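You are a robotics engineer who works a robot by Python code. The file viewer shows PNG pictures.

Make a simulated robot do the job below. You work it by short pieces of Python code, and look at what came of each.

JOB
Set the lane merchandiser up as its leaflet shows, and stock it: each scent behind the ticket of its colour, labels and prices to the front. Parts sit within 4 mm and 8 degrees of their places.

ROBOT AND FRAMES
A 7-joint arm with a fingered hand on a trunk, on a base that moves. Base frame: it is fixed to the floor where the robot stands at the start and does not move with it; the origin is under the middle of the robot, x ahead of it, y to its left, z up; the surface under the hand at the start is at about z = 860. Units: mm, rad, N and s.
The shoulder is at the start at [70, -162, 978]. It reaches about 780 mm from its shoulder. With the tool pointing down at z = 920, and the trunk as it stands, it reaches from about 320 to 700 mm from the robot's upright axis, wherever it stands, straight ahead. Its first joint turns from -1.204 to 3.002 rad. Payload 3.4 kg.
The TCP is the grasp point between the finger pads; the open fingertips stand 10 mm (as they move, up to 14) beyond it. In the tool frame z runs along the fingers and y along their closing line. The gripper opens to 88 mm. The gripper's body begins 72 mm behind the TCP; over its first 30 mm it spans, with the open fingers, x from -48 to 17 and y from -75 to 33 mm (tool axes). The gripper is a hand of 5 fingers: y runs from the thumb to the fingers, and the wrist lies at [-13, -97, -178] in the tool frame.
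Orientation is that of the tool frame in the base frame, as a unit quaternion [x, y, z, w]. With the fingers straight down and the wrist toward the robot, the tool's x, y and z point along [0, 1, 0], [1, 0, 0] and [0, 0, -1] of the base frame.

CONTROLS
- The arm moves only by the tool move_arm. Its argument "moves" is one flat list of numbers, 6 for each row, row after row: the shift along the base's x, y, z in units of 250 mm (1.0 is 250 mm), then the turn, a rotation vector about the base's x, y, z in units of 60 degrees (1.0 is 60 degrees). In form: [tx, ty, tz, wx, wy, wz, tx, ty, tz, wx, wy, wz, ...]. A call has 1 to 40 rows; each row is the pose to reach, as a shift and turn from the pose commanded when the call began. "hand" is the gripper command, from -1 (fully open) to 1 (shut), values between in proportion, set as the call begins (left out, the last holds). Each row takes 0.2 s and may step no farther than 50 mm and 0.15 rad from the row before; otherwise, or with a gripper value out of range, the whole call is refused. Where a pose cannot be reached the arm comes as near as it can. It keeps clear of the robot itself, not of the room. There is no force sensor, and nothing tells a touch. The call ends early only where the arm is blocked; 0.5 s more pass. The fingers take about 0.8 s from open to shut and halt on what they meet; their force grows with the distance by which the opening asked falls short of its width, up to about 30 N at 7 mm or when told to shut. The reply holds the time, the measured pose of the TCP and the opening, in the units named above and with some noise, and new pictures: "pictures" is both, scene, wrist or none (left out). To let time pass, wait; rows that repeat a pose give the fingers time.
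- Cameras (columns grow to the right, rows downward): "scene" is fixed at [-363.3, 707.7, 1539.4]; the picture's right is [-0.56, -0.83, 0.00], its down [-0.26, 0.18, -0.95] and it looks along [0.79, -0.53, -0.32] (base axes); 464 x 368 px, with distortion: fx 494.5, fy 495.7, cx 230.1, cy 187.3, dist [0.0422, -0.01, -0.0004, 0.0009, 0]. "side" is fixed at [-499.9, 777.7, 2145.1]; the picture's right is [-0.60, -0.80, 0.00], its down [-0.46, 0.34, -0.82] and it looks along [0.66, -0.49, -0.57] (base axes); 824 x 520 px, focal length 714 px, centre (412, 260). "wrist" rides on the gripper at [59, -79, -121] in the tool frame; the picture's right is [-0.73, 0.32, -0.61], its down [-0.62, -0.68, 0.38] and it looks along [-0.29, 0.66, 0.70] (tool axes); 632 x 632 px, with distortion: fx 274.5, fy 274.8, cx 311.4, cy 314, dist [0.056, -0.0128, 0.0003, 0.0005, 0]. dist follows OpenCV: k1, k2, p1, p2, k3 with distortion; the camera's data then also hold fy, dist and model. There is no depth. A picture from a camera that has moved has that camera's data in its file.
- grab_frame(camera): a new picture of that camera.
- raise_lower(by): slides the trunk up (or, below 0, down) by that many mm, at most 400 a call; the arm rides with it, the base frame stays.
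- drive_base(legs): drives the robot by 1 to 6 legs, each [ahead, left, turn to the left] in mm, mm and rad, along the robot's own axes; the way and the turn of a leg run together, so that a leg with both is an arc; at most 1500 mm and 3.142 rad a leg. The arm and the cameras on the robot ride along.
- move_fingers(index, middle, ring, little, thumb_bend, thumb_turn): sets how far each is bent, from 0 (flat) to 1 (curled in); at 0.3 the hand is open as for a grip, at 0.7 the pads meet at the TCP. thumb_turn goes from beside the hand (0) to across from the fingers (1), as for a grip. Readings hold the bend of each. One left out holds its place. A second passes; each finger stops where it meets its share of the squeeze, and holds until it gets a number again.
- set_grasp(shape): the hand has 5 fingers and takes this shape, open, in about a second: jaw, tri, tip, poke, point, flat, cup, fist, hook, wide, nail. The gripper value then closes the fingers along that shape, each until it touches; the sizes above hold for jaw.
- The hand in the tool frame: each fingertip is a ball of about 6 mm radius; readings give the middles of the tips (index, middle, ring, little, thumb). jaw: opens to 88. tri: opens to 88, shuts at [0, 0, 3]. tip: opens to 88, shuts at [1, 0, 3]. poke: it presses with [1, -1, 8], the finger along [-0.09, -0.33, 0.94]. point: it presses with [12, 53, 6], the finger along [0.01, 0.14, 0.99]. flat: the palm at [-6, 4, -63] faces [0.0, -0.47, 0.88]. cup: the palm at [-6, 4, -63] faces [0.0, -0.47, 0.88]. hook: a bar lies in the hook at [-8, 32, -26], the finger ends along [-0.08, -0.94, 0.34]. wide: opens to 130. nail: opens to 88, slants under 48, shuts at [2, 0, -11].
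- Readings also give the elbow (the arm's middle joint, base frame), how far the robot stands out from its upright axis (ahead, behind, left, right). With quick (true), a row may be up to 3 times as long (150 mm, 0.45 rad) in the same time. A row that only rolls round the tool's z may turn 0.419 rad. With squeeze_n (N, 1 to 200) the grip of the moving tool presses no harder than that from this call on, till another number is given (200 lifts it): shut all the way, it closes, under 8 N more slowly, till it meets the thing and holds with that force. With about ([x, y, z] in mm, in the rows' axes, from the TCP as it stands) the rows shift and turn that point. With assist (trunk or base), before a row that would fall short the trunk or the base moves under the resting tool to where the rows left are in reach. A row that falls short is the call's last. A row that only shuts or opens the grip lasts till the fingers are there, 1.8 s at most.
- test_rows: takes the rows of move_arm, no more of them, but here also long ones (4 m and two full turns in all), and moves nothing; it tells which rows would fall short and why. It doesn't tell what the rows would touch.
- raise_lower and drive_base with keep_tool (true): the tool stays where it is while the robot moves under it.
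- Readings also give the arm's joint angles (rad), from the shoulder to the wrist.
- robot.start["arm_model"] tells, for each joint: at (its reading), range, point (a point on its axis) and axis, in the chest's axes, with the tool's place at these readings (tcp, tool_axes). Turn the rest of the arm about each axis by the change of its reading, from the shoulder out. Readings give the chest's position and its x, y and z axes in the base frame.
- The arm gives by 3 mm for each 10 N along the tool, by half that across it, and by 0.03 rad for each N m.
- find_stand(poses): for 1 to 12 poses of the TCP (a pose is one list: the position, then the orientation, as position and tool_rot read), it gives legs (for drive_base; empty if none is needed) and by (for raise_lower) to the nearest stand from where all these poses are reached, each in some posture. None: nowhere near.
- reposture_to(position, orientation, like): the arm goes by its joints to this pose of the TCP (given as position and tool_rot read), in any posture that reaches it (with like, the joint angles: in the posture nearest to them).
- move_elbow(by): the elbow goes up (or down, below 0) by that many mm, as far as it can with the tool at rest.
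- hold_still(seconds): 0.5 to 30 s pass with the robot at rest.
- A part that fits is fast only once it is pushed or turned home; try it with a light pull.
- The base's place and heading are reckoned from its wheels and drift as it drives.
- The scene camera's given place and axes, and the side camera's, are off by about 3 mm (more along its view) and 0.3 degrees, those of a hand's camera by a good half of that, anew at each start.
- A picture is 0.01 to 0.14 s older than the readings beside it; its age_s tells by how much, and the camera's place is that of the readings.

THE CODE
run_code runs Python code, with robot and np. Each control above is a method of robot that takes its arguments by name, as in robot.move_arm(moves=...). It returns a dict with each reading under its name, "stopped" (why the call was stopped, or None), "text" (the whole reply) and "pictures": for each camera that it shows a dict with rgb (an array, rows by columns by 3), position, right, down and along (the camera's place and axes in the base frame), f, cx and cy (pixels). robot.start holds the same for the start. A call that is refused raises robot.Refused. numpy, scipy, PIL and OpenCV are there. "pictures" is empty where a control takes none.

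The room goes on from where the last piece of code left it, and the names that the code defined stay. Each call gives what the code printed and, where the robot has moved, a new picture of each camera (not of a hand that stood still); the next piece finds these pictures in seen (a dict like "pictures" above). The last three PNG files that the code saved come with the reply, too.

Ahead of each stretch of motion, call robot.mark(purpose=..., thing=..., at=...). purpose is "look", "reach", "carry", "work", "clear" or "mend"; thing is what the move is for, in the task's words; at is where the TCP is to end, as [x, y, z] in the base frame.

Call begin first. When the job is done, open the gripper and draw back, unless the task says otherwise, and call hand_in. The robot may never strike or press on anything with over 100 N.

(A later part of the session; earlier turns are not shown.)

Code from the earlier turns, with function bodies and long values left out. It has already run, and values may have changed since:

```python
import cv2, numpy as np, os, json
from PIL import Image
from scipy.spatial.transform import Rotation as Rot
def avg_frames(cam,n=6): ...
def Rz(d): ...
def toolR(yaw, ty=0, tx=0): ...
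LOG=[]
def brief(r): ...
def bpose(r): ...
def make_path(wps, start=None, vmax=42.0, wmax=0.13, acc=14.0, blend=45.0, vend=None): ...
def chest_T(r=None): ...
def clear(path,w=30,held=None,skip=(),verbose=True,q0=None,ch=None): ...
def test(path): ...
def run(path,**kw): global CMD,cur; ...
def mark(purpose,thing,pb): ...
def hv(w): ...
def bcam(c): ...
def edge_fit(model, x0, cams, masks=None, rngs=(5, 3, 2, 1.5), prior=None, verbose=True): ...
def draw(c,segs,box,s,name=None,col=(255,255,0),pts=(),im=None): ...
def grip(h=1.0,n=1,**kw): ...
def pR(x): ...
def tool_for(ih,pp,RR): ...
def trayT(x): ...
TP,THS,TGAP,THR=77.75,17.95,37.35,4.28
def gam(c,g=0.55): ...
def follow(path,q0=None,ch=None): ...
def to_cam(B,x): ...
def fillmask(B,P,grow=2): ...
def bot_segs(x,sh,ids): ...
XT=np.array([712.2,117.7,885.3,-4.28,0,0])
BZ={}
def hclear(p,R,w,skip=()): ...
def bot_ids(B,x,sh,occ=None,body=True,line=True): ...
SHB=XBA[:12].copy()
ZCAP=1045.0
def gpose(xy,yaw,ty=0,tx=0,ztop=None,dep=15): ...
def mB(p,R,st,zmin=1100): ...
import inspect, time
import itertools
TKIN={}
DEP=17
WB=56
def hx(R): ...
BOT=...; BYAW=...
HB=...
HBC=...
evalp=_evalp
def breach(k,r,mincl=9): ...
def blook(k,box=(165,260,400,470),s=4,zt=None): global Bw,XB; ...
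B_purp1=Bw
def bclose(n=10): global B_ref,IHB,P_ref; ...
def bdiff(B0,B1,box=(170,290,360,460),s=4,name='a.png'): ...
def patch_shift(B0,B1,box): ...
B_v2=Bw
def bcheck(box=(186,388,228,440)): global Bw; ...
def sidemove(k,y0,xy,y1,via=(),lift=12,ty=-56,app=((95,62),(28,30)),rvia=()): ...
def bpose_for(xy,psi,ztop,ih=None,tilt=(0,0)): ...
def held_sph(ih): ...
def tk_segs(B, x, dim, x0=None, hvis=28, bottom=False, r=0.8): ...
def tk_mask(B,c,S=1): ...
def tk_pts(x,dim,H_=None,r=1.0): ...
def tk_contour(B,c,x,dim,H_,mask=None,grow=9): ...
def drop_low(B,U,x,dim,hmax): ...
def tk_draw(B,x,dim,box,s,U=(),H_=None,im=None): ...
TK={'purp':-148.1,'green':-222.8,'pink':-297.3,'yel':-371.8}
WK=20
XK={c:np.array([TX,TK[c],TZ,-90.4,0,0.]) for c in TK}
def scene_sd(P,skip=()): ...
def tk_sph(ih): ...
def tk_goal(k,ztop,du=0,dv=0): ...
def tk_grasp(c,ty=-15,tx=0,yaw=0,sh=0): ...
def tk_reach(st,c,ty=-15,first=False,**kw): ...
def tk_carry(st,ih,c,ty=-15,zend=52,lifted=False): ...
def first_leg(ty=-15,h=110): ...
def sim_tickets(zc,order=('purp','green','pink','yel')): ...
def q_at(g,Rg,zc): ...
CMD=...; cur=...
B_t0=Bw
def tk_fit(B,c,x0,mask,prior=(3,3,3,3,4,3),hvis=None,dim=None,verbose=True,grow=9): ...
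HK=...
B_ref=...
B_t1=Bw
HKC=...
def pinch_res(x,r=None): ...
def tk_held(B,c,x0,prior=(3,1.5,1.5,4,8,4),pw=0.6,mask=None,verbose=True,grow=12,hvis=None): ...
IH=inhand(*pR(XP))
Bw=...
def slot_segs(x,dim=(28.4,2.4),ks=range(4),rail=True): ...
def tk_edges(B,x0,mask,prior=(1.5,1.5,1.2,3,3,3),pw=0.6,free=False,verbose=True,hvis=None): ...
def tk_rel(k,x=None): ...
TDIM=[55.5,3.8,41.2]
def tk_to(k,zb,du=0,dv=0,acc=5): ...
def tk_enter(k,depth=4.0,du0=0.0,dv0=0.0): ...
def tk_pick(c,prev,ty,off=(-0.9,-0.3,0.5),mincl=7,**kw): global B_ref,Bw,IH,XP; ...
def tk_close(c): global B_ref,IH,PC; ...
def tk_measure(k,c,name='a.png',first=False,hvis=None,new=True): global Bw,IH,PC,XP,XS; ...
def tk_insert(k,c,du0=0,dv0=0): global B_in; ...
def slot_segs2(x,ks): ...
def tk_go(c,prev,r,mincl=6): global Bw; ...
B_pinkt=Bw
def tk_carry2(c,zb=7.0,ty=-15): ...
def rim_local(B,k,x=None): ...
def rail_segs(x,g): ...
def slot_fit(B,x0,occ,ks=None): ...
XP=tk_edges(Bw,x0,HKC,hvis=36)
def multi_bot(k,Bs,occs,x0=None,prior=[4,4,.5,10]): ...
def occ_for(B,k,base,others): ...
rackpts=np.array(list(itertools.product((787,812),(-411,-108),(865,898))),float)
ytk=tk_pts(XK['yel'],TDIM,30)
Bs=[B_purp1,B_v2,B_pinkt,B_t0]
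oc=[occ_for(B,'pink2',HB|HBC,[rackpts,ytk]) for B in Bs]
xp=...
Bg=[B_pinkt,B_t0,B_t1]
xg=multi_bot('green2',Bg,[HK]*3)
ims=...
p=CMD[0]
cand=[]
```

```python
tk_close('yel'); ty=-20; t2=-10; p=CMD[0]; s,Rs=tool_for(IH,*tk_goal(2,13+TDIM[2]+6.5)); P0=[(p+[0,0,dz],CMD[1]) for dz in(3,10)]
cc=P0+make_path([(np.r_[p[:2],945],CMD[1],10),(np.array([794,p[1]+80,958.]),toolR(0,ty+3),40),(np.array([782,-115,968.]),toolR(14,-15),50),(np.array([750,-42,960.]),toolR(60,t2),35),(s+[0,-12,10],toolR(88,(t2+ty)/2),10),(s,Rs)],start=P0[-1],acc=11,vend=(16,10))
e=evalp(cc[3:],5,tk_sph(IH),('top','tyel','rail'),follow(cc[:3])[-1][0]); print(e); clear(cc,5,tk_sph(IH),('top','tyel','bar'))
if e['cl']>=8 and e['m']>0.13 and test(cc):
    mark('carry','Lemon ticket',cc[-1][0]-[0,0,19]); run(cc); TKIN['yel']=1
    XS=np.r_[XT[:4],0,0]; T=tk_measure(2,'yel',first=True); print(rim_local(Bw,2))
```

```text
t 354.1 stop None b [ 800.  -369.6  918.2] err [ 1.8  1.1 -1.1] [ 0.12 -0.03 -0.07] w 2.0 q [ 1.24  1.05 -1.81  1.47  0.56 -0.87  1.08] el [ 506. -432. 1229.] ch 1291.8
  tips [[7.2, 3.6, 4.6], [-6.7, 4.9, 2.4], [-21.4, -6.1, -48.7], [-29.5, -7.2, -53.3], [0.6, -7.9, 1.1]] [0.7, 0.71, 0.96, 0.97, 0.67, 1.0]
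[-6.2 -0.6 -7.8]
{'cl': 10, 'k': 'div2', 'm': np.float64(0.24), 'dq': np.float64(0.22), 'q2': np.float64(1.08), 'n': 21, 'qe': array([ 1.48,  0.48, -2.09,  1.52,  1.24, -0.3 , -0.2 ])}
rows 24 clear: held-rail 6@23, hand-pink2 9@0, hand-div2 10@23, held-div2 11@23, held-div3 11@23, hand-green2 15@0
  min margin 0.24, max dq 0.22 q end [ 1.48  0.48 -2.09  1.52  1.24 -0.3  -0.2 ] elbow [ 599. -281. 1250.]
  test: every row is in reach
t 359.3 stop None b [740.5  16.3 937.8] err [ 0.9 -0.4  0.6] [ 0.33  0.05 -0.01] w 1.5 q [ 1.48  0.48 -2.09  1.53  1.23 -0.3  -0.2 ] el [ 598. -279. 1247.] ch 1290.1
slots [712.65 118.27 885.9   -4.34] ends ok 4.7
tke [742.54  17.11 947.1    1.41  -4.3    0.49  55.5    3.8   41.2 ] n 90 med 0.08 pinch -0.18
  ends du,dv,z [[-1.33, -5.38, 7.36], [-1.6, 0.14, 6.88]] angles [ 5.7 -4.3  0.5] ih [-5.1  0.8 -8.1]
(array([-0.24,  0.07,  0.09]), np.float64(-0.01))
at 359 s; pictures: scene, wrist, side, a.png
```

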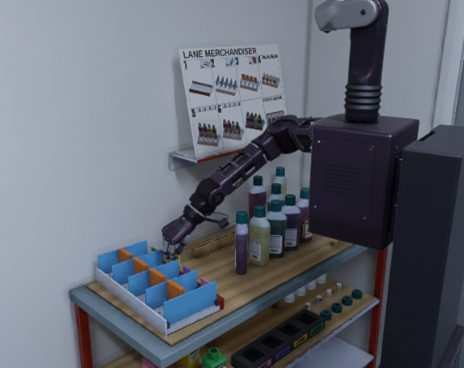

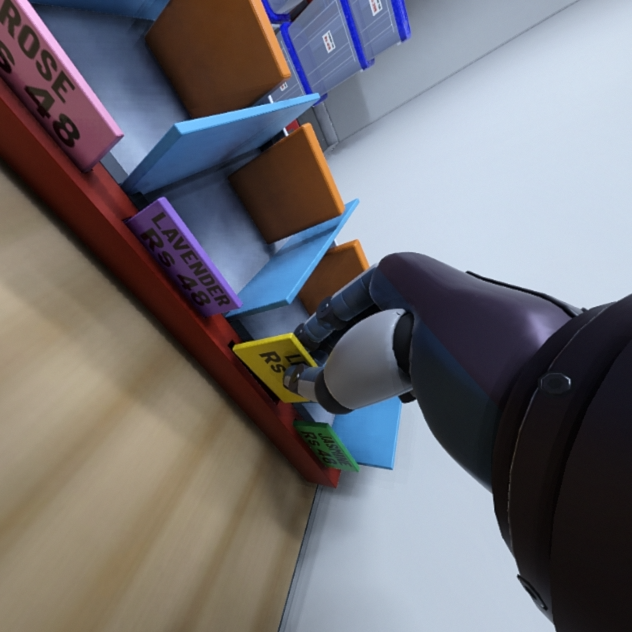

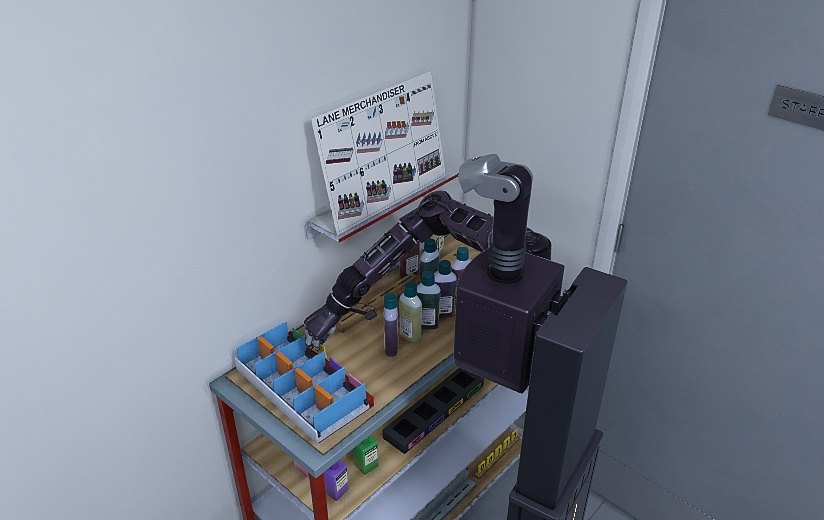

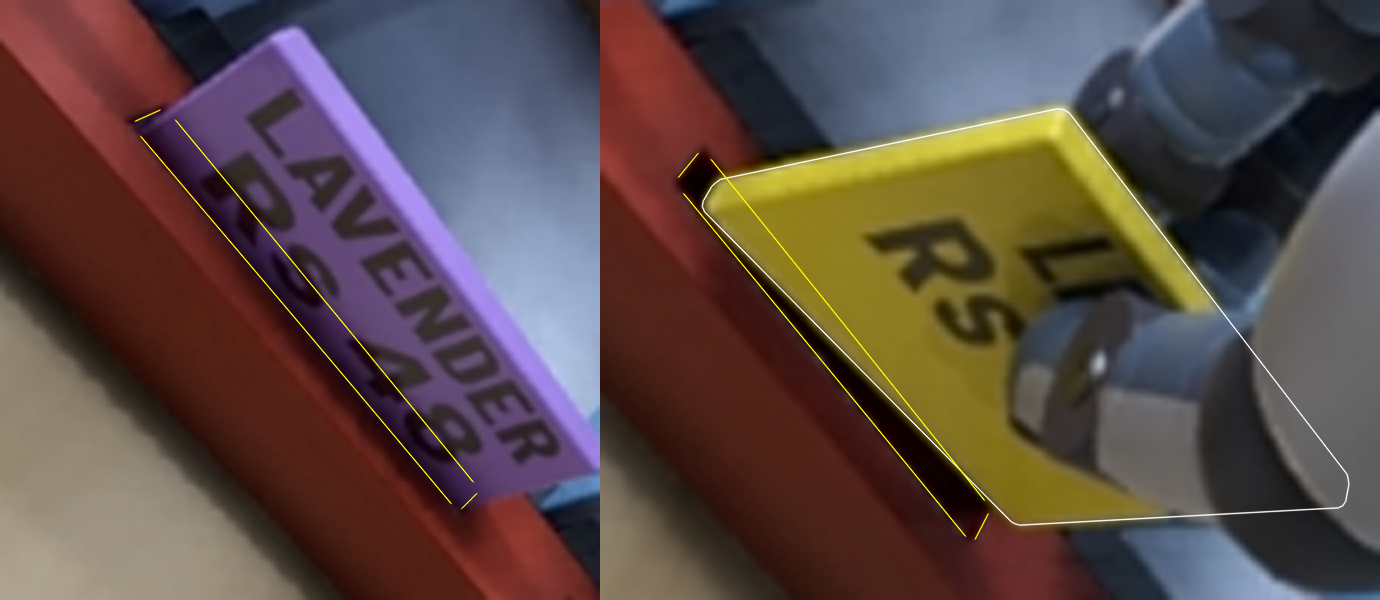

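```python
for i in range(2): XP=tk_edges(Bw,XP,HKC,prior=(2,2,2,4,4,4))
PC=to_cam(Bw,XP); print(*[a.round(2).tolist() for a in tk_rel(2)])
tk_to(2,2.0,du=0.4); T=tk_measure(2,'yel'); print(rim_local(Bw,2))
```

```text
tke [742.68  17.27 946.92   1.35  -4.38   0.47  55.5    3.8   41.2 ] n 90 med 0.07 pinch -0.34
tke [742.69  17.29 946.9    1.34  -4.39   0.47  55.5    3.8   41.2 ] n 90 med 0.06 pinch -0.36
[[-1.17, -5.21, 7.15], [-1.44, 0.25, 6.69]] [5.68, -4.39, 0.47]
  move [ 1.7  0.2 -4.8]
t 360.8 stop None b [742.7  16.7 931.8] err [ 1.4 -0.3 -0.6] [ 0.29 -0.07 -0.11] w 1.5 q [ 1.33  0.55 -1.9   1.56  0.92 -0.36  0.03] el [ 588. -300. 1215.] ch 1290.2
slots [711.55 117.85 885.19  -4.3 ] ends ok 3.6
tke [743.13  16.61 941.25  -0.54  -3.3   -1.05  55.5    3.8   41.2 ] n 88 med 0.07 pinch 0.58
  ends du,dv,z [[1.19, -3.64, 1.43], [1.06, 0.06, 2.44]] angles [ 3.8 -3.3 -1. ] ih [-3.7  0.7 -8.7]
(array([ 1.94, -1.86, -0.05]), np.float64(0.01))
at 361 s; pictures: scene, wrist, side, a.png
```

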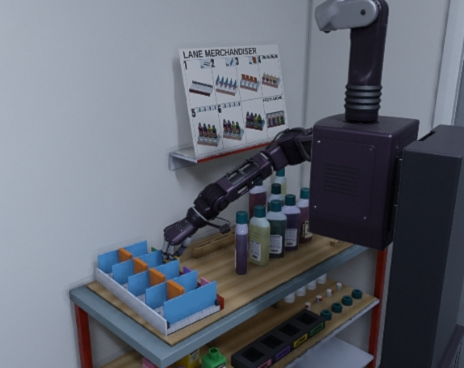

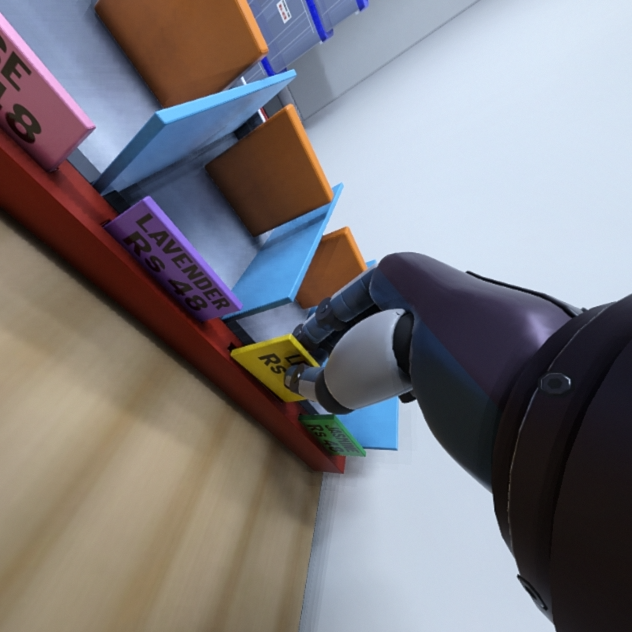

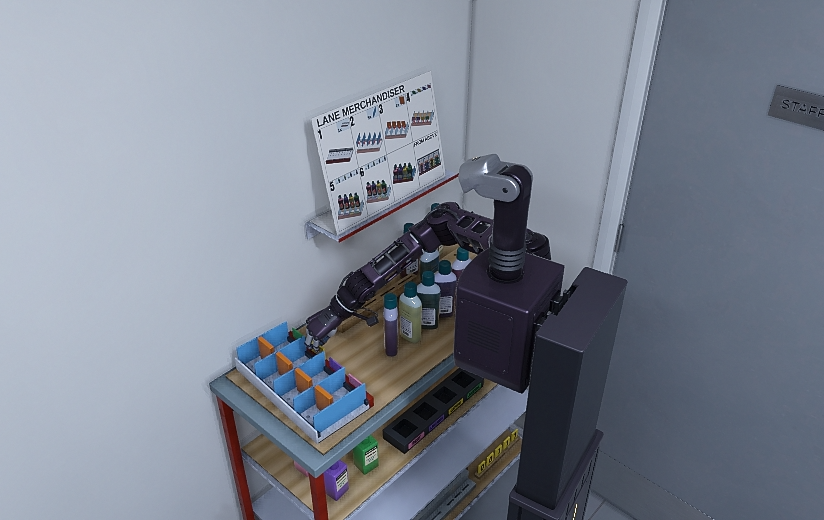

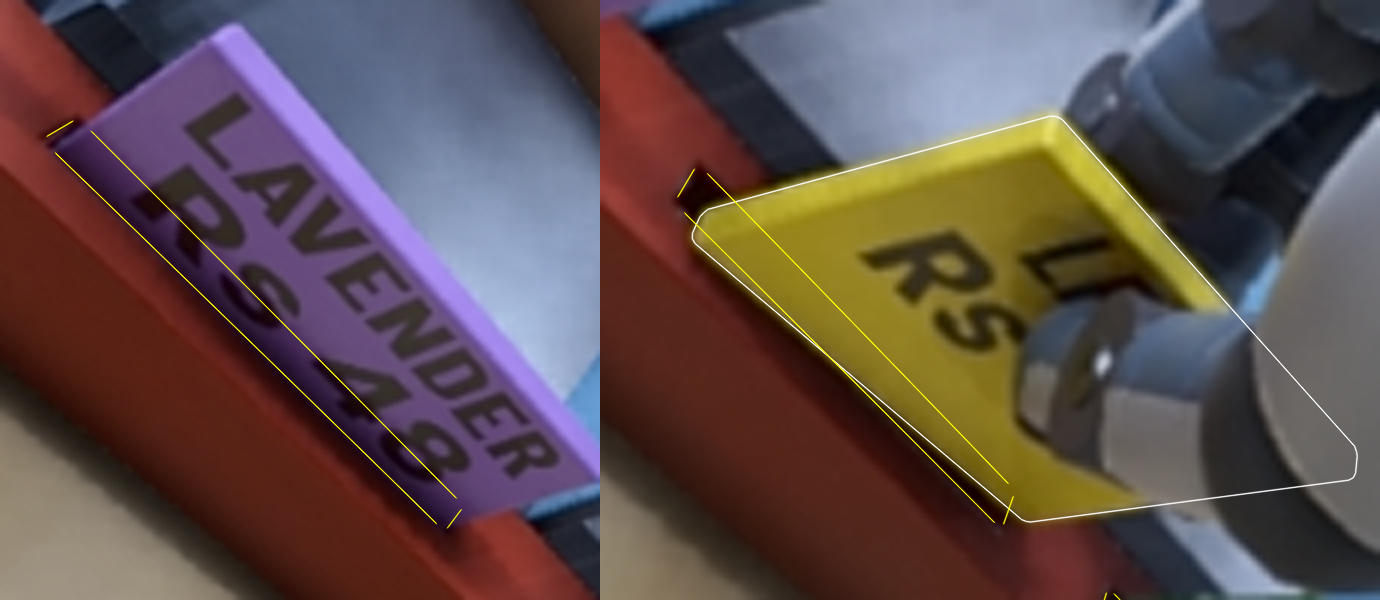

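```python
print(cur['fingertips'],cur['bend']); print([ (l[0]['time_s'],l[0]['fingertips'],l[0]['bend']) for l in LOG[-3:]])
B1=bcam(avg_frames('wrist',4)); print(patch_shift(Bw,B1,(255,340,292,375)))
d=hclear(*bpose(cur),3,('top','tyel')); print(sorted([(round(v,1),k) for k,v in d.items()])[:4])
Image.fromarray(np.hstack([cv2.resize(gam(B,.65)['rgb'][270:420,225:385],None,fx=4.5,fy=4.5,interpolation=cv2.INTER_CUBIC) for B in(B_ref,B1)])).save('a.png')
```

```text
[[7.8, 2.7, 4.4], [-6.4, 6.3, 2.5], [-21.5, -3.5, -55.8], [-30.5, -5.2, -58.8], [-0.1, -7.7, 1.7]] [0.7, 0.7, 1.0, 1.0, 0.68, 1.0]
[(354.1, [[7.2, 3.6, 4.6], [-6.7, 4.9, 2.4], [-21.4, -6.1, -48.7], [-29.5, -7.2, -53.3], [0.6, -7.9, 1.1]], [0.7, 0.71, 0.96, 0.97, 0.67, 1.0]), (359.3, [[6.8, 3.6, 3.2], [-7.4, 5.0, 2.9], [-20.5, -5.2, -54.8], [-30.5, -5.2, -58.8], [0.6, -7.9, 1.1]], [0.7, 0.7, 1.0, 1.0, 0.68, 1.0]), (360.8, [[7.8, 2.7, 4.4], [-6.4, 6.3, 2.5], [-21.5, -3.5, -55.8], [-30.5, -5.2, -58.8], [-0.1, -7.7, 1.7]], [0.7, 0.7, 1.0, 1.0, 0.68, 1.0])]
[0. 0. 1.]
[(np.float64(12.8), 'div2'), (np.float64(21.9), 'rail'), (np.float64(22.9), 'div3'), (np.float64(34.3), 'purp2')]
at 361 s; pictures: a.png
```

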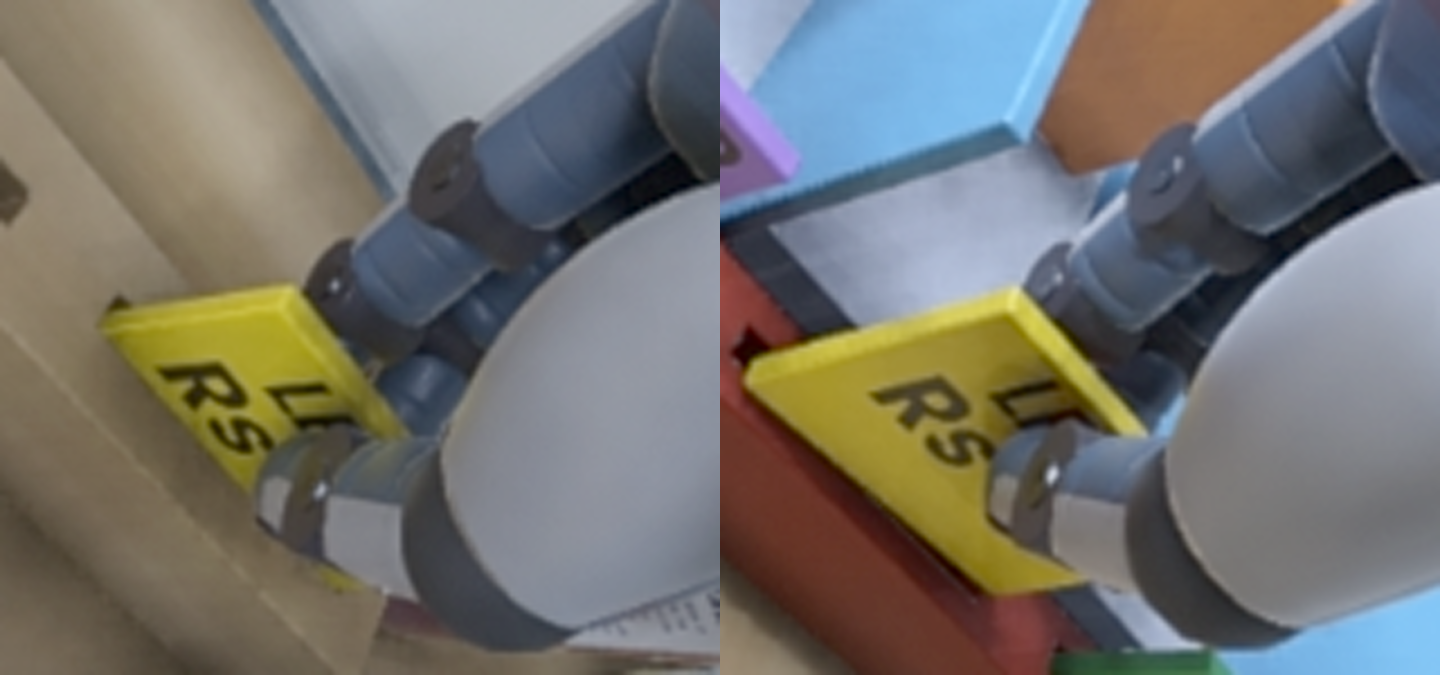

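```python
B0=Bw; tk_to(2,1.6,du=0.4); print(cur['fingertips']); T=tk_measure(2,'yel'); print(rim_local(Bw,2),patch_shift(B0,Bw,(255,340,292,375)))
```

```text
move [ 0.   0.1 -0.2]
t 361.8 stop None b [743.   16.8 932.3] err [ 1.7 -0.3  0.1] [ 0.2  -0.16  0.09] w 1.5 q [ 1.26  0.58 -1.82  1.58  0.84 -0.37  0.11] el [ 577. -312. 1202.] ch 1290.2
[[7.8, 2.7, 4.4], [-6.4, 6.3, 2.5], [-21.5, -3.5, -55.8], [-30.5, -5.2, -58.8], [-0.1, -7.7, 1.7]]
slots [711.73 117.6  886.48  -4.41] ends ok 4.8
tke [743.75  15.64 942.9   -3.89  -0.35  -0.08  55.5    3.8   41.2 ] n 87 med 0.04 pinch 1.09
  ends du,dv,z [[0.96, -0.6, 2.18], [0.96, -0.09, 2.26]] angles [ 0.5 -0.3 -0.1] ih [-4.3  0.5 -9.8]
(array([-0.03,  0.16,  0.12]), np.float64(0.0)) [0.   0.   0.99]
at 362 s; pictures: scene, wrist, side, a.png
```

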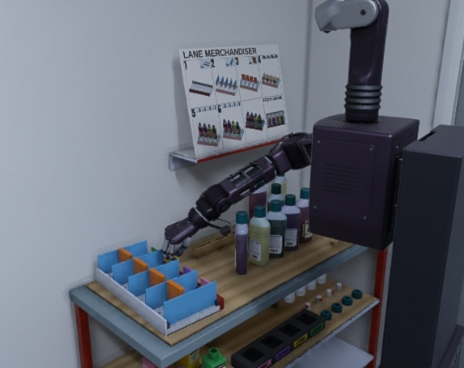

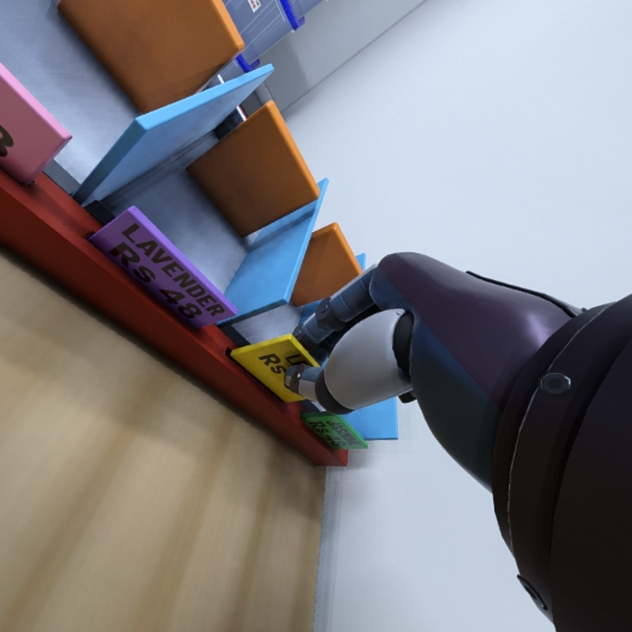

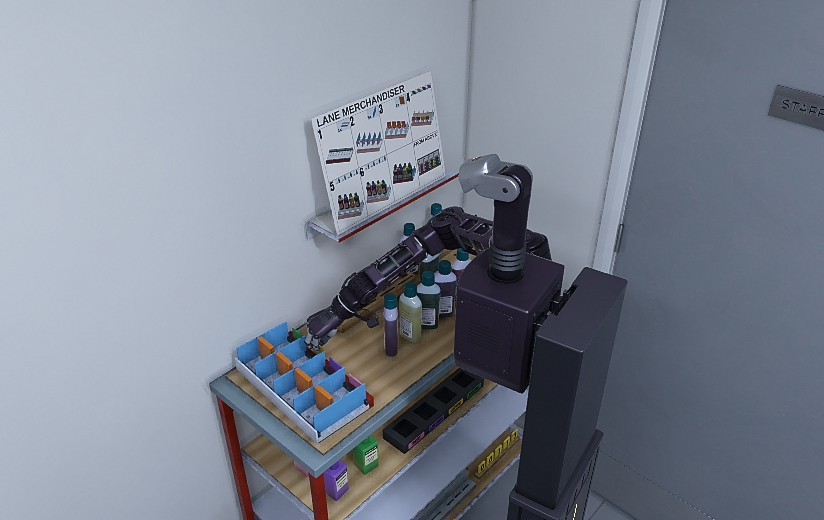

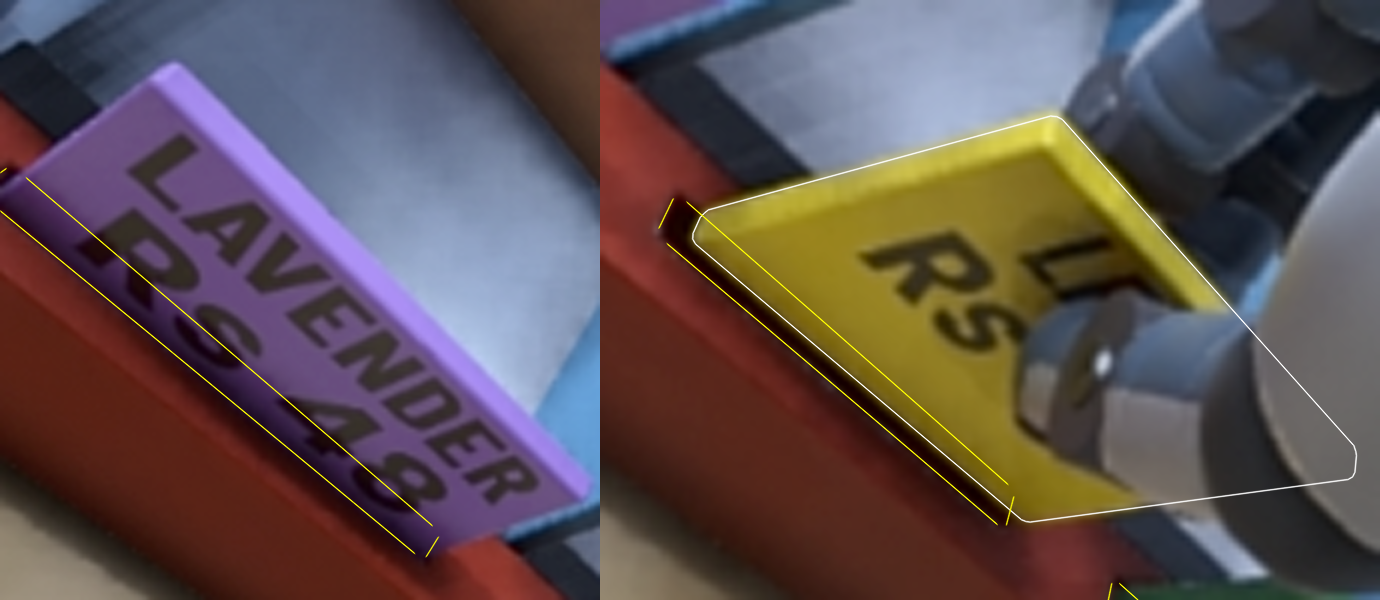

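```python
clear([(CMD[0]-[0,0,z],CMD[1]) for z in(5,10,16)],4,None,('top','tyel'))
tk_insert(2,'yel',du0=0.35)
```

```text
rows 3 clear: hand-rail 6@2, hand-div2 8@2, arm-purp2 8@2, hand-div3 15@2, hand-purp2 17@2, hand-tpurp 32@2
  min margin 0.75, max dq 0.02 q end [ 1.22  0.57 -1.82  1.54  0.82 -0.35  0.11] elbow [ 578. -307. 1190.]
  shift [-0.61  0.35]
t 363.1 stop None b [740.6  17.3 924.3] err [-0.2 -0.2 -1.2] [0.19 0.09 0.16] w 0.7 q [ 1.23  0.57 -1.8   1.56  0.81 -0.38  0.13] el [ 578. -307. 1193.] ch 1290.2
slots [709.84 116.55 886.6   -4.34] ends ok 3.0
tke [744.25  16.7  934.34  -5.35  -0.76   0.5   55.5    3.8   41.2 ] n 43 med 0.07 pinch 0.42
  ends du,dv,z [[2.63, 2.1, -6.21], [2.62, 1.11, -6.7]] angles [-1.  -0.8  0.5] ih [-6.7  1.3 -8.2]
shift [0.17 0.17 0.98]
t 364.4 stop None b [741.6  16.6 918.5] err [ 0.8 -0.9  0.2] [0.19 0.09 0.16] w 0.7 q [ 1.22  0.57 -1.8   1.54  0.81 -0.36  0.12] el [ 580. -305. 1190.] ch 1290.2
slots [708.39 115.59 886.6   -4.41] ends ok 4.0
tke [744.44  15.38 927.09  -6.05   0.85  -0.73  55.5    3.8   41.2 ] n 31 med 0.07 pinch 0.73
  ends du,dv,z [[5.33, 3.36, -14.06], [5.3, 1.76, -13.35]] angles [-1.6  0.8 -0.7] ih [-5.6  0.4 -7.2]
[ 0.67 -0.17  0.9 ]
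at 364 s; pictures: scene, wrist, side, a.png
```

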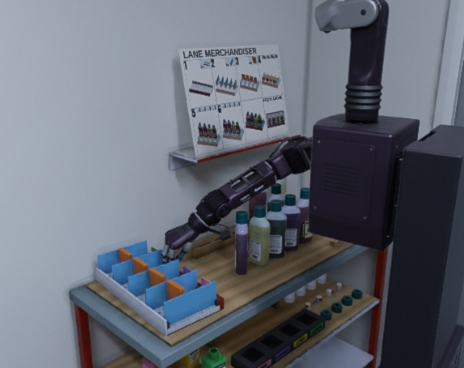

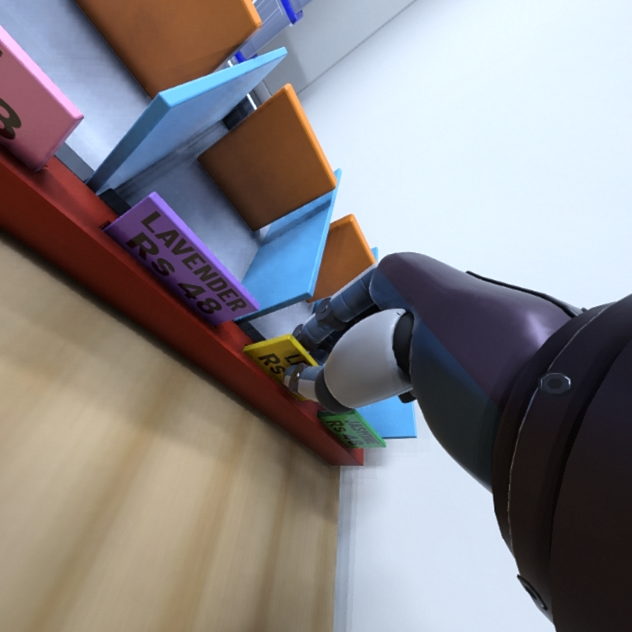

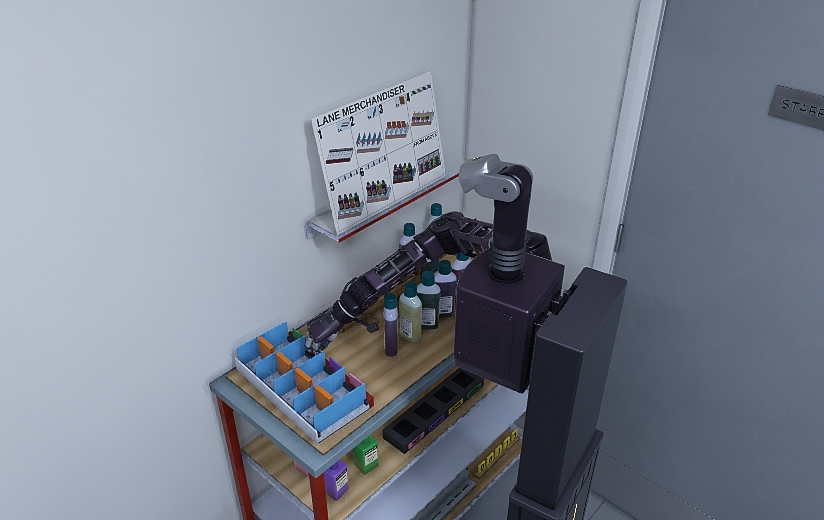

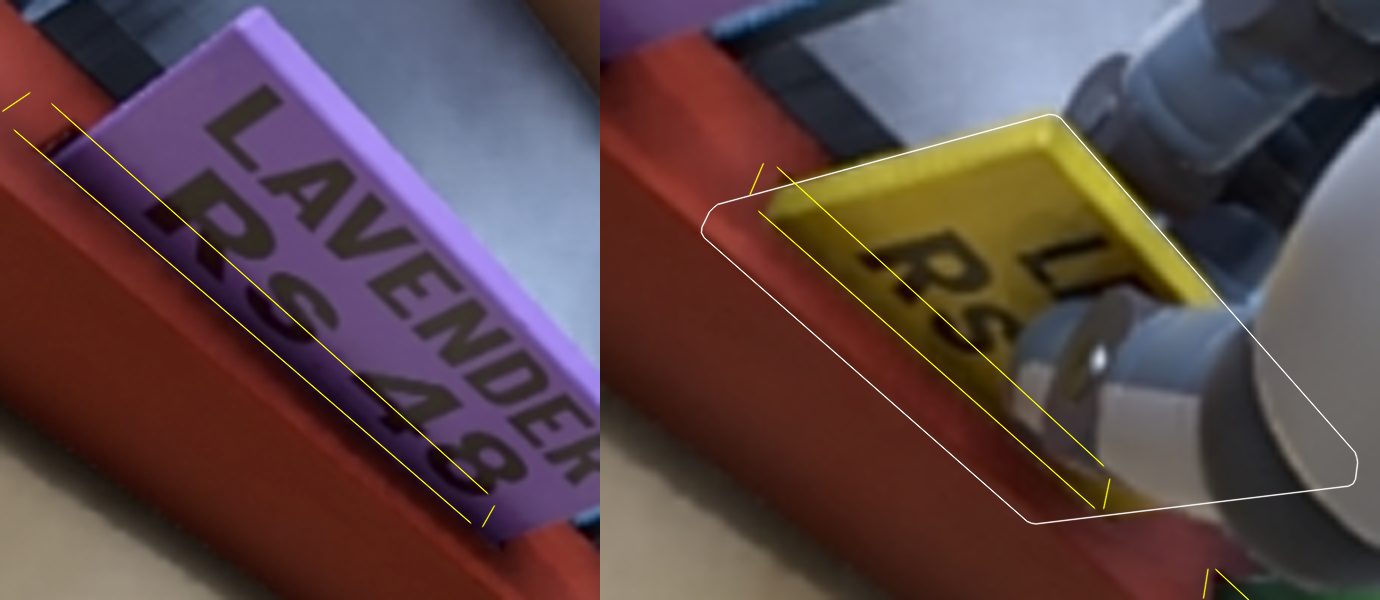

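```python
TKDONE=list(TK); XT[:4]=[711.5,117.5,886.2,-4.27]; ZL=XT[2]+177.3; PSI=XT[3]-90; VR,VF=-25.75,-63.55
def wrap(a): return (a+180)%360-180
def lane_pt(k,v,du=0): return trayT(np.r_[XT[:4],0,0])[0]((k-1.5)*TP+du,v,0)[:2]
def ih_of(g,Rg,k): return Rg.T@(np.r_[BOT[k],ZCAP]-g),Rg.T@Rz(BYAW[k])
def lane_path(st,ih,psi0,k,v,f=(0.15,0.55),xc=728,v0=None,zend=9,turn=None,hi=74,vmax=38):
    # st: start pose; ih: bottle (cap top) in the tool
    turn=wrap(PSI-psi0) if turn is None else turn; c0=st[0]+st[1]@ih[0]; P=lambda xy,fr,z: tool_for(ih,np.r_[xy,z],Rz(psi0+turn*fr))
    v0=(v-14 if v>-40 else v-6) if v0 is None else v0; e=lane_pt(k,v0); pre=[(st[0]+[0,0,2.5],st[1])]; w=[(st[0]+[0,0,18],st[1],10)]
    if c0[1]<-180:
        w+=[P((xc,c0[1]+(12 if abs(c0[0]-xc)>40 else 45)),f[0]*0.5,ZCAP+26)+(30,)]
        if c0[1]<-300: w+=[P((xc,-230),f[0]*.5+f[1]*.5,ZCAP+55)+(50,)]
        w+=[P((xc-(12 if k<2 else 0),-105),f[1],ZL+hi-8)+(50,)]
    else: w+=[P((c0[0]*.6+e[0]*.4,-85),f[1],ZL+hi-12)+(40,)]
    a=lane_pt(k,-135); w+=[P(a*0.75+0.25*np.array([min(xc,max(e[0],640)),-40]),0.6+0.4*f[1]+0.2*(1-f[1]),ZL+hi)+(40,),P(e,1,ZL+hi)+(16,),P(e,1,ZL+zend)]
    return pre+make_path(w,start=pre[0],acc=10,vmax=vmax,wmax=0.125*vmax/40,vend=(55,16))
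def reach_from_lane(st,g,Rg,slant=0,f=0.5,zt=1100):
    p=st[0]; w=[(np.r_[p[:2],max(zt,p[2]+5)],st[1],20)] if p[2]<zt-8 else []
    Rm_=(Rot.from_rotvec(Rot.from_matrix(Rg@st[1].T).as_rotvec()*f)*Rot.from_matrix(st[1])).as_matrix()
    if g[1]<-200 or p[0]>760: w+=[(np.array([min(715,(p[0]+g[0])/2+20),-70 if p[0]>760 else -120,zt-8]),Rm_,70)]
    w+=[(g+hx(Rg)*55*slant+[0,0,44],Rg,25),(g+hx(Rg)*14*slant+[0,0,12],Rg,8),(g,Rg)]
    return make_path(w,start=st,acc=13,vend=(22,12))
def score(*es): return min(min((e['cl']-2)/10,(e['m']-0.05)/0.2,(0.62-e['dq'])/0.22) for e in es)
def fmt(*es): return ' '.join('| cl %d %s m %.2f dq %.2f n %d'%(e['cl'],e['k'],e['m'],e['dq'],e['n']) for e in es)
def opt_top(k,lane,v,yaws,st,q,ch,slant=0,fs=((0.15,0.55),(0.5,0.85),(0.0,0.25)),frs=(0.3,0.7),ty=0):
    o=[]
    for y0 in yaws:
        g,Rg=gpose(BOT[k],y0,ty,dep=DEP); rs=[]
        for fr in frs:
            r=reach_from_lane(st,g,Rg,slant,fr); F=follow(r[:3],q,ch)
            e1=None if F[-1][0] is None else evalp(r[3:],WB,None,('top',k),F[-1][0],ch)
            if e1: rs.append((score(e1),fr,e1,r))
        if not rs: continue
        _,fr,e1,r=max(rs,key=lambda x:x[0]); ih=ih_of(g,Rg,k)
        for f in fs:
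            c=lane_path((g,Rg),ih,BYAW[k],lane,v,f); fin=tool_for(ih,np.r_[lane_pt(lane,v),ZL],Rz(PSI)); e2=evalp(c[1:],28,held_sph(ih),('top',k,'push')+tuple('div%d'%j for j in range(5))+('rail',),e1['qe'],ch)
            if e2 is None: continue
            e3=evalp([fin],46,None,('top',k),e2['qe'],ch)
            if e3: o.append((score(e1,e2,e3),(y0,fr,f),e1,e2,e3,r,fin))
    o.sort(key=lambda x:-x[0]); return o
def sim_seq(ch,q,st,seq):
    global BOT,BYAW,BZ
    S0=(dict(BOT),dict(BYAW),dict(BZ))
    try:
        for k,lane,v,yaws,sl in seq:
            o=opt_top(k,lane,v,yaws,st,q,ch,sl)
            if not o: print('   ',k,'none'); 
            else: s,tag,e1,e2,e3,r,st=o[0]; q=e3['qe']; print('   ',k,'%.2f'%s,tag,fmt(e1,e2,e3),q)
            BOT[k]=list(lane_pt(lane,v)); BYAW[k]=PSI; BZ[k]=XT[2]-2
    finally: BOT,BYAW,BZ=S0
    return q,st
seqR=[('purp2',1,VR,(15,30,45),0),('green2',3,VR,(-35,-20,-5),1),('pink1',0,VR,(-30,-15,0),0)]
t0=time.time()
for zc in(1380,1430):
    o,Rch=chest_T(); dz=zc-o[2]; print(zc); sim_seq((o+[0,0,dz],Rch),np.array(cur['joint angles']),(CMD[0]+[0,0,dz],CMD[1]),seqR); print(time.time()-t0)
```

```text
1380
    purp2 1.45 (45, 0.3, (0.15, 0.55)) | cl 25 yel1 m 0.34 dq 0.14 n 10 | cl 25 yel1 m 0.36 dq 0.17 n 15 | cl 84 push m 0.76 dq 0.06 n 1 [ 1.34  0.36 -1.76  1.51  1.46 -0.65 -0.16]
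    green2 -0.40 (-35, 0.7, (0.15, 0.55)) | cl -1 ledge m 0.10 dq 0.22 n 21 | cl -2 ledge m 0.21 dq 0.20 n 22 | cl 31 wall m 0.57 dq 0.09 n 1 [ 1.32  0.16 -1.69  0.89  1.38 -0.65  0.16]
    pink1 0.00 (-30, 0.3, (0.15, 0.55)) | cl 18 ledge m 0.29 dq 0.30 n 17 | cl 2 rack m 0.26 dq 0.12 n 26 | cl 24 purp2 m 0.62 dq 0.06 n 1 [ 1.35  0.37 -1.86  1.89  0.8  -0.77  0.76]
8.135664701461792
1430
    purp2 1.95 (45, 0.3, (0.15, 0.55)) | cl 25 yel1 m 0.44 dq 0.12 n 9 | cl 25 yel1 m 0.48 dq 0.17 n 15 | cl 84 push m 0.72 dq 0.07 n 1 [ 1.23  0.32 -1.76  1.39  1.45 -0.59 -0.25]
    green2 -0.40 (-35, 0.7, (0.15, 0.55)) | cl -1 ledge m 0.14 dq 0.24 n 21 | cl -2 ledge m 0.24 dq 0.20 n 22 | cl 31 wall m 0.49 dq 0.12 n 1 [ 1.19  0.09 -1.57  0.7   1.36 -0.61 -0.02]
    pink1 0.00 (-30, 0.3, (0.15, 0.55)) | cl 18 ledge m 0.33 dq 0.32 n 17 | cl 2 rack m 0.33 dq 0.14 n 26 | cl 24 purp2 m 0.66 dq 0.06 n 1 [ 1.16  0.36 -1.79  1.78  0.72 -0.76  0.65]
17.736865520477295
at 364 s; pictures: none, as the robot has not moved
```

```python
for yw in(-35,-20,-5,10,25,45,70):
    print(yw,[(x,)+tuple(round(hclear(np.array([x,-300,z]),toolR(yw),30)['ledge']) for z in(1031,1060,1090,1125)) for x in(736,722,708)])
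o,Rch=chest_T(); sts=[(o[0],o[1],10.1,z) for z in(1330,1380,1430)]
B0,Y0=dict(BOT),dict(BYAW)
for ty in(56,64,72):
    for al in(-10,0,10,20,30):
        g,Rg=gpose(BOT['yel2'],al-90,ty,dep=16); v=[]
        for dz in(0,24):
            d=hclear(g+[0,0,dz],Rg,50,('top','yel2','green2','pink1')); k=min(d,key=d.get); v.append('%3d %-6s'%(d[k],k))
        s,Rs=gpose(lane_pt(2,VR),al-90+76.7,ty,ztop=ZL,dep=16)
        print(ty,al,*v,[float(round(mB(g,Rg,s_)[0],2)) for s_ in sts],[float(round(mB(s,Rs,s_)[0],2)) for s_ in sts])
print('front row'); 
for s_ in sts+[(170,-40,0,1380),(150,0,0,1350)]:
    print(s_,[[float(round(min(mB(*gpose(lane_pt(k,VF),yw,ztop=ZL+dz),s_)[0] for dz in(0,74)),2)) for k in range(4)] for yw in(0,12,20)])
```

```text
-35 [(736, 51, 30, 11, 6), (722, 60, 40, 25, 19), (708, 70, 50, 38, 33)]
-20 [(736, 51, 29, 10, 5), (722, 59, 39, 24, 18), (708, 69, 50, 37, 31)]
-5 [(736, 51, 29, 11, 5), (722, 59, 40, 25, 18), (708, 69, 50, 38, 32)]
10 [(736, 48, 25, 8, 5), (722, 56, 36, 22, 17), (708, 65, 48, 35, 31)]
25 [(736, 43, 20, 1, 5), (722, 52, 31, 14, 17), (708, 60, 42, 28, 29)]
45 [(736, 35, 16, -2, -1), (722, 45, 25, 8, 11), (708, 56, 37, 22, 23)]
70 [(736, 20, 8, -3, -3), (722, 32, 20, 8, 11), (708, 45, 33, 21, 23)]
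56 -10  -3 ledge  -21 ledge  [0.52, 0.5, 0.09] [0.34, 0.56, 0.64]
56 0  -3 ledge  -14 ledge  [0.69, 0.53, 0.15] [0.55, 0.68, 0.75]
56 10   3 ledge   -1 ledge  [0.7, 0.48, 0.03] [0.78, 0.86, 0.69]
56 20  11 ledge    8 ledge  [0.59, 0.34, -1.0] [0.86, 0.79, 0.67]
56 30  18 ledge   16 ledge  [0.4, -0.06, -1.0] [0.84, 0.78, 0.72]
64 -10   7 ledge  -14 ledge  [0.47, 0.4, -1.0] [0.46, 0.66, 0.62]
64 0  13 ledge    1 ledge  [0.54, 0.49, -0.02] [0.7, 0.78, 0.66]
64 10  22 ledge   14 ledge  [0.47, 0.42, -1.0] [0.85, 0.71, 0.57]
64 20  30 ledge   23 ledge  [0.55, 0.24, -1.0] [0.76, 0.72, 0.63]
64 30  34 wall    30 ledge  [0.31, -1.0, -1.0] [0.83, 0.75, 0.68]
72 -10  24 ledge    4 ledge  [0.46, 0.39, -1.0] [0.34, 0.55, 0.39]
72 0  32 ledge   18 ledge  [0.57, 0.4, -1.0] [0.55, 0.64, 0.45]
72 10  41 ledge   30 ledge  [0.61, 0.31, -1.0] [0.57, 0.56, 0.6]
72 20  39 wall    38 ledge  [0.47, -0.01, -1.0] [0.61, 0.66, 0.67]
72 30  34 wall    34 wall   [0.15, -1.0, -1.0] [0.79, 0.73, 0.54]
front row
(np.float64(203.2247321694808), np.float64(-66.36677056059592), 10.1, 1330) [[0.24, 0.25, 0.33, 0.42], [0.24, 0.32, 0.41, 0.47], [0.26, 0.37, 0.46, 0.52]]
(np.float64(203.2247321694808), np.float64(-66.36677056059592), 10.1, 1380) [[0.17, 0.25, 0.35, 0.42], [0.19, 0.3, 0.4, 0.52], [0.22, 0.35, 0.46, 0.58]]
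(np.float64(203.2247321694808), np.float64(-66.36677056059592), 10.1, 1430) [[0.15, 0.24, 0.33, 0.46], [0.18, 0.3, 0.43, 0.53], [0.22, 0.36, 0.49, 0.59]]
(170, -40, 0, 1380) [[0.24, 0.33, 0.39, 0.26], [0.27, 0.4, 0.47, 0.32], [0.32, 0.46, 0.53, 0.33]]
(150, 0, 0, 1350) [[0.26, 0.36, 0.45, 0.34], [0.31, 0.43, 0.5, 0.37], [0.37, 0.48, 0.56, 0.36]]
at 364 s; pictures: none, as the robot has not moved
```

```python
def lane_path(st,ih,psi0,k,v,f=(0.15,0.55),xc=718,v0=None,zend=9,turn=None,hi=72,vmax=38,zc=22,pre_w=None):
    turn=wrap(PSI-psi0) if turn is None else turn; c0=st[0]+st[1]@ih[0]; P=lambda xy,fr,z: tool_for(ih,np.r_[xy,z],Rz(psi0+turn*fr))
    v0=(v-14 if v>-40 else v-6) if v0 is None else v0; e=lane_pt(k,v0); pre=[(st[0]+[0,0,2.5],st[1])]; w=[(st[0]+[0,0,17],st[1],10)] if pre_w is None else pre_w(P)
    if c0[1]<-180:
        if pre_w is None: w+=[P((xc,c0[1]+(14 if abs(c0[0]-xc)>40 else 45)),f[0]*0.4,ZCAP+zc)+(30,)]
        if c0[1]<-260: w+=[P((xc,-185),f[0],ZCAP+zc+6)+(45,)]
        w+=[P((min(xc-6,e[0]*.4+xc*.6),-100),f[1],ZL+hi-26)+(45,)]
    else: w+=[P((c0[0]*.6+e[0]*.4,-90),f[1],ZL+hi-20)+(40,)]
    a=lane_pt(k,-140); w+=[P((min(a[0],a[0]*.45+xc*.55),a[1]-8),0.65+0.35*f[1],ZL+hi)+(40,),P(e,1,ZL+hi)+(16,),P(e,1,ZL+zend)]
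    return pre+make_path(w,start=pre[0],acc=10,vmax=vmax,wmax=0.125*vmax/40,vend=(55,16))
def reach_from_lane(st,g,Rg,slant=0,f=0.5,zt=1096):
    p=st[0]; w=[(np.r_[p[:2],zt],st[1],18)] if p[2]<zt-8 else []
    Rm_=(Rot.from_rotvec(Rot.from_matrix(Rg@st[1].T).as_rotvec()*f)*Rot.from_matrix(st[1])).as_matrix()
    if g[1]<-200 or p[0]>760: w+=[(np.array([min(700,(p[0]+g[0])/2+20),-50 if p[0]>760 else -110,zt-6]),Rm_,70)]
    if g[0]>710: w+=[(np.array([705,g[1]+62,1074]),Rg,30),(g+[-2,16,13],Rg,8),(g,Rg)]
    else: w+=[(g+[0,0,44],Rg,25),(g,Rg)]
    return make_path(w,start=st,acc=13,vend=(22,12))
SKL=('top','rack')
def opt_top(k,lane,v,yaws,st,q,ch,slant=0,fs=((0.1,0.5),(0.5,0.85),(0.25,0.7),(0.0,0.25)),frs=(0.3,0.7),ty=0):
    o=[]
    for y0 in yaws:
        g,Rg=gpose(BOT[k],y0,ty,dep=DEP); rs=[]
        for fr in frs:
            r=reach_from_lane(st,g,Rg,slant,fr); F=follow(r[:3],q,ch)
            e1=None if F[-1][0] is None else evalp(r[3:],WB,None,('top',k),F[-1][0],ch)
            if e1: rs.append((score(e1),fr,e1,r))
        if not rs: continue
        _,fr,e1,r=max(rs,key=lambda x:x[0]); ih=ih_of(g,Rg,k)
        for f in fs:
            c=lane_path((g,Rg),ih,BYAW[k],lane,v,f); fin=tool_for(ih,np.r_[lane_pt(lane,v),ZL],Rz(PSI)); n=len(c)-7
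            e2=evalp(c[1:n],28,held_sph(ih),SKL+(k,),e1['qe'],ch)
            if e2 is None: continue
            e3=evalp(c[n:]+[fin],44,None,('top',k),e2['qe'],ch)
            if e3: o.append((score(e1,e2,e3),(y0,fr,f),e1,e2,e3,r,fin))
    o.sort(key=lambda x:-x[0]); return o
def opt_side(k,lane,v,st,q,ch,als=(8,16),tys=(64,70)):
    o=[]
    for al in als:
      for ty in tys:
        g,Rg=gpose(BOT[k],al-90,ty,dep=16); d=np.array([np.cos(np.radians(al)),np.sin(np.radians(al)),0]); p=st[0]; rs=[]
        for mid in((20,10),(20,35),(-10,30),(-30,45),(-10,10)):
            r=make_path([(np.r_[p[:2],1098],st[1],18),(np.array([690,-150,1092.]),toolR(35,10),70),(np.array([712,-400,1085.]),toolR(mid[0]-30,mid[1]+15),60),(g-d*105+[0,0,38],Rg,40),(g-d*30+[0,0,10],Rg,15),(g,Rg)],start=st,acc=13,vend=(25,12))
            F=follow(r[:3],q,ch); e1=None if F[-1][0] is None else evalp(r[3:],WB,None,('top',k),F[-1][0],ch)
            if e1: rs.append((score(e1),mid,e1,r))
        if not rs: print('      no reach',al,ty); continue
        _,mid,e1,r=max(rs,key=lambda x:x[0]); ih=ih_of(g,Rg,k)
        pw=lambda P:[P(np.array(BOT[k])+[-2,0],0,ZCAP+25)+(10,),P((735,BOT[k][1]+35),0.05,ZCAP+34)+(50,)]
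        for f in((0.1,0.5),(0.5,0.85),(0.8,0.95)):
            c=lane_path((g,Rg),ih,BYAW[k],lane,v,f,pre_w=pw,zc=48); fin=tool_for(ih,np.r_[lane_pt(lane,v),ZL],Rz(PSI)); n=len(c)-7
            e2=evalp(c[3:n],28,held_sph(ih),SKL+(k,),e1['qe'],ch)
            if e2 is None: print('      no carry',al,ty,f,e1); continue
            e3=evalp(c[n:]+[fin],44,None,('top',k),e2['qe'],ch)
            if e3: o.append((score(e1,e2,e3),(al,ty,mid,f),e1,e2,e3,r,fin))
    o.sort(key=lambda x:-x[0]); return o
def sim_seq(ch,q,st,seq):
    global BOT,BYAW,BZ
    S0=(dict(BOT),dict(BYAW),dict(BZ))
    try:
        for k,lane,v,yaws,sl in seq:
            o=opt_top(k,lane,v,yaws,st,q,ch,sl) if yaws else opt_side(k,lane,v,st,q,ch)
            if not o: print('   ',k,'none')
            else: s,tag,e1,e2,e3,r,st=o[0]; q=e3['qe']; print('   ',k,'%.2f'%s,tag,fmt(e1,e2,e3),e1['qe'],q)
            BOT[k]=list(lane_pt(lane,v)); BYAW[k]=PSI; BZ[k]=XT[2]-2
    finally: BOT,BYAW,BZ=S0
    return q,st
seqR=[('purp2',1,VR,(45,),0),('green2',3,VR,(-30,-15,0),1),('pink1',0,VR,(-25,-10),0),('yel2',2,VR,None,0)]
t0=time.time()
for zc in(1370,):
    o,Rch=chest_T(); dz=zc-o[2]; print(zc); sim_seq((o+[0,0,dz],Rch),np.array(cur['joint angles']),(CMD[0]+[0,0,dz],CMD[1]),seqR); print(time.time()-t0)
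```

```text
1370
    purp2 1.35 (45, 0.3, (0.1, 0.5)) | cl 25 yel1 m 0.32 dq 0.14 n 10 | cl 20 div1 m 0.35 dq 0.16 n 8 | cl 84 push m 0.65 dq 0.11 n 8 [ 1.17  1.13 -1.73  2.13  0.69 -0.7   0.74] [ 1.35  0.37 -1.75  1.53  1.47 -0.67 -0.15]
    green2 1.00 (-15, 0.3, (0.5, 0.85)) | cl 23 purp2 m 0.42 dq 0.13 n 18 | cl 12 div3 m 0.53 dq 0.18 n 17 | cl 19 leaf m 0.50 dq 0.19 n 8 [ 1.21  1.38 -1.72  1.71  0.71 -0.74  1.26] [ 1.31  0.1  -1.58  0.65  1.81 -0.78 -0.63]
    pink1 1.14 (-10, 0.3, (0.5, 0.85)) | cl 21 green2 m 0.31 dq 0.37 n 17 | cl 15 blk m 0.36 dq 0.28 n 20 | cl 26 purp2 m 0.47 dq 0.13 n 8 [ 1.38  1.67 -2.01  1.97  0.56 -0.61  1.27] [ 1.41  0.36 -1.88  1.79  1.28 -0.61  0.1 ]
      no reach 8 64
      no reach 8 70
      no reach 16 64
      no carry 16 70 (0.1, 0.5) {'cl': 24, 'k': 'pink1', 'm': np.float64(0.18), 'dq': np.float64(0.43), 'q2': np.float64(1.64), 'n': 29, 'qe': array([ 1.06,  0.98, -2.27,  0.67,  2.36,  0.58,  1.43])}
    yel2 0.65 (16, 70, (20, 10), (0.5, 0.85)) | cl 24 pink1 m 0.18 dq 0.43 n 29 | cl 10 blk m 0.27 dq 0.37 n 19 | cl 17 green2 m 0.40 dq 0.11 n 8 [ 1.06  0.98 -2.27  0.67  2.36  0.58  1.43] [ 1.25  0.46 -2.08  1.44  2.12  0.52  0.72]
9.470536231994629
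at 364 s; pictures: none, as the robot has not moved
```

```python
mark('clear','Lemon ticket',CMD[0]+[0,0,80]); grip(hv(18)); B_tk_end=bcam(avg_frames('wrist',4))
cur=robot.raise_lower(by=80); CMD=list(bpose(cur)); brief(cur); B_tk_up=bcam(avg_frames('wrist',6))
g,Rg=gpose(BOT['purp2'],45,0,dep=DEP); p=CMD[0]
r=make_path([(np.array([705,-55,1078.]),toolR(62,-8),50),(g+[0,0,44],Rg,25),(g,Rg)],acc=13,vend=(22,12))
if breach('purp2',r): d=blook('purp2')
Image.fromarray(gam(B_tk_up,.8)['rgb']).resize((948,948),Image.BICUBIC).save('b.png')
```

```text
t 365.7 stop None b [741.8  16.8 918.2] err [ 1.1 -0.7 -0.1] [0.19 0.09 0.16] w 19.7 q [ 1.22  0.57 -1.8   1.54  0.81 -0.36  0.12] el [ 580. -305. 1190.] ch 1290.2
  tips [[7.7, 14.7, 3.7], [-6.9, 15.0, 2.4], [-20.8, -4.9, -48.0], [-31.5, -6.1, -53.9], [-1.5, -16.1, 1.8]] [0.61, 0.61, 0.96, 0.98, 0.6, 1.0]
t 367.2 stop None p [724.6 159.4 998.2] b [741.7  16.9 998.2] w 19.5 q [ 1.23  0.57 -1.81  1.55  0.8  -0.36  0.13] el_b [ 576. -308. 1269.] chest [ 212.  -26. 1369.]
{'cl': 25, 'k': 'yel1', 'm': np.float64(0.32), 'dq': np.float64(0.12), 'q2': np.float64(1.16), 'n': 8, 'qe': array([ 1.17,  1.13, -1.71,  2.13,  0.7 , -0.71,  0.73])}
rows 11 clear: hand-yel1 25@10, hand-div2 57@0, hand-ledge 59@4, hand-div3 59@0, hand-tyel 66@0, hand-push 70@0
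  min margin 0.32, max dq 0.12 q end [ 1.17  1.13 -1.71  2.13  0.7  -0.71  0.73] elbow [ 486. -451. 1303.]
  test: every row is in reach
t 369.8 stop None b [ 643.7 -151.6 1031. ] err [-0.8 -2.  -0. ] [-0.16 -0.05 -0.18] w 53.9 q [ 1.14  1.13 -1.68  2.13  0.69 -0.72  0.73] el [ 484. -451. 1302.] ch 1371.3
cap [ 645.6 -152.4 1045. ] 0.44
fit [ 645.41 -151.98 1044.49  224.63] sd [0.12 0.05 0.23 0.21] n 164 med 0.15
grip point in tool [-1.5  0.9  0.5]
at 370 s; pictures: scene, wrist, side, a.png, b.png
```

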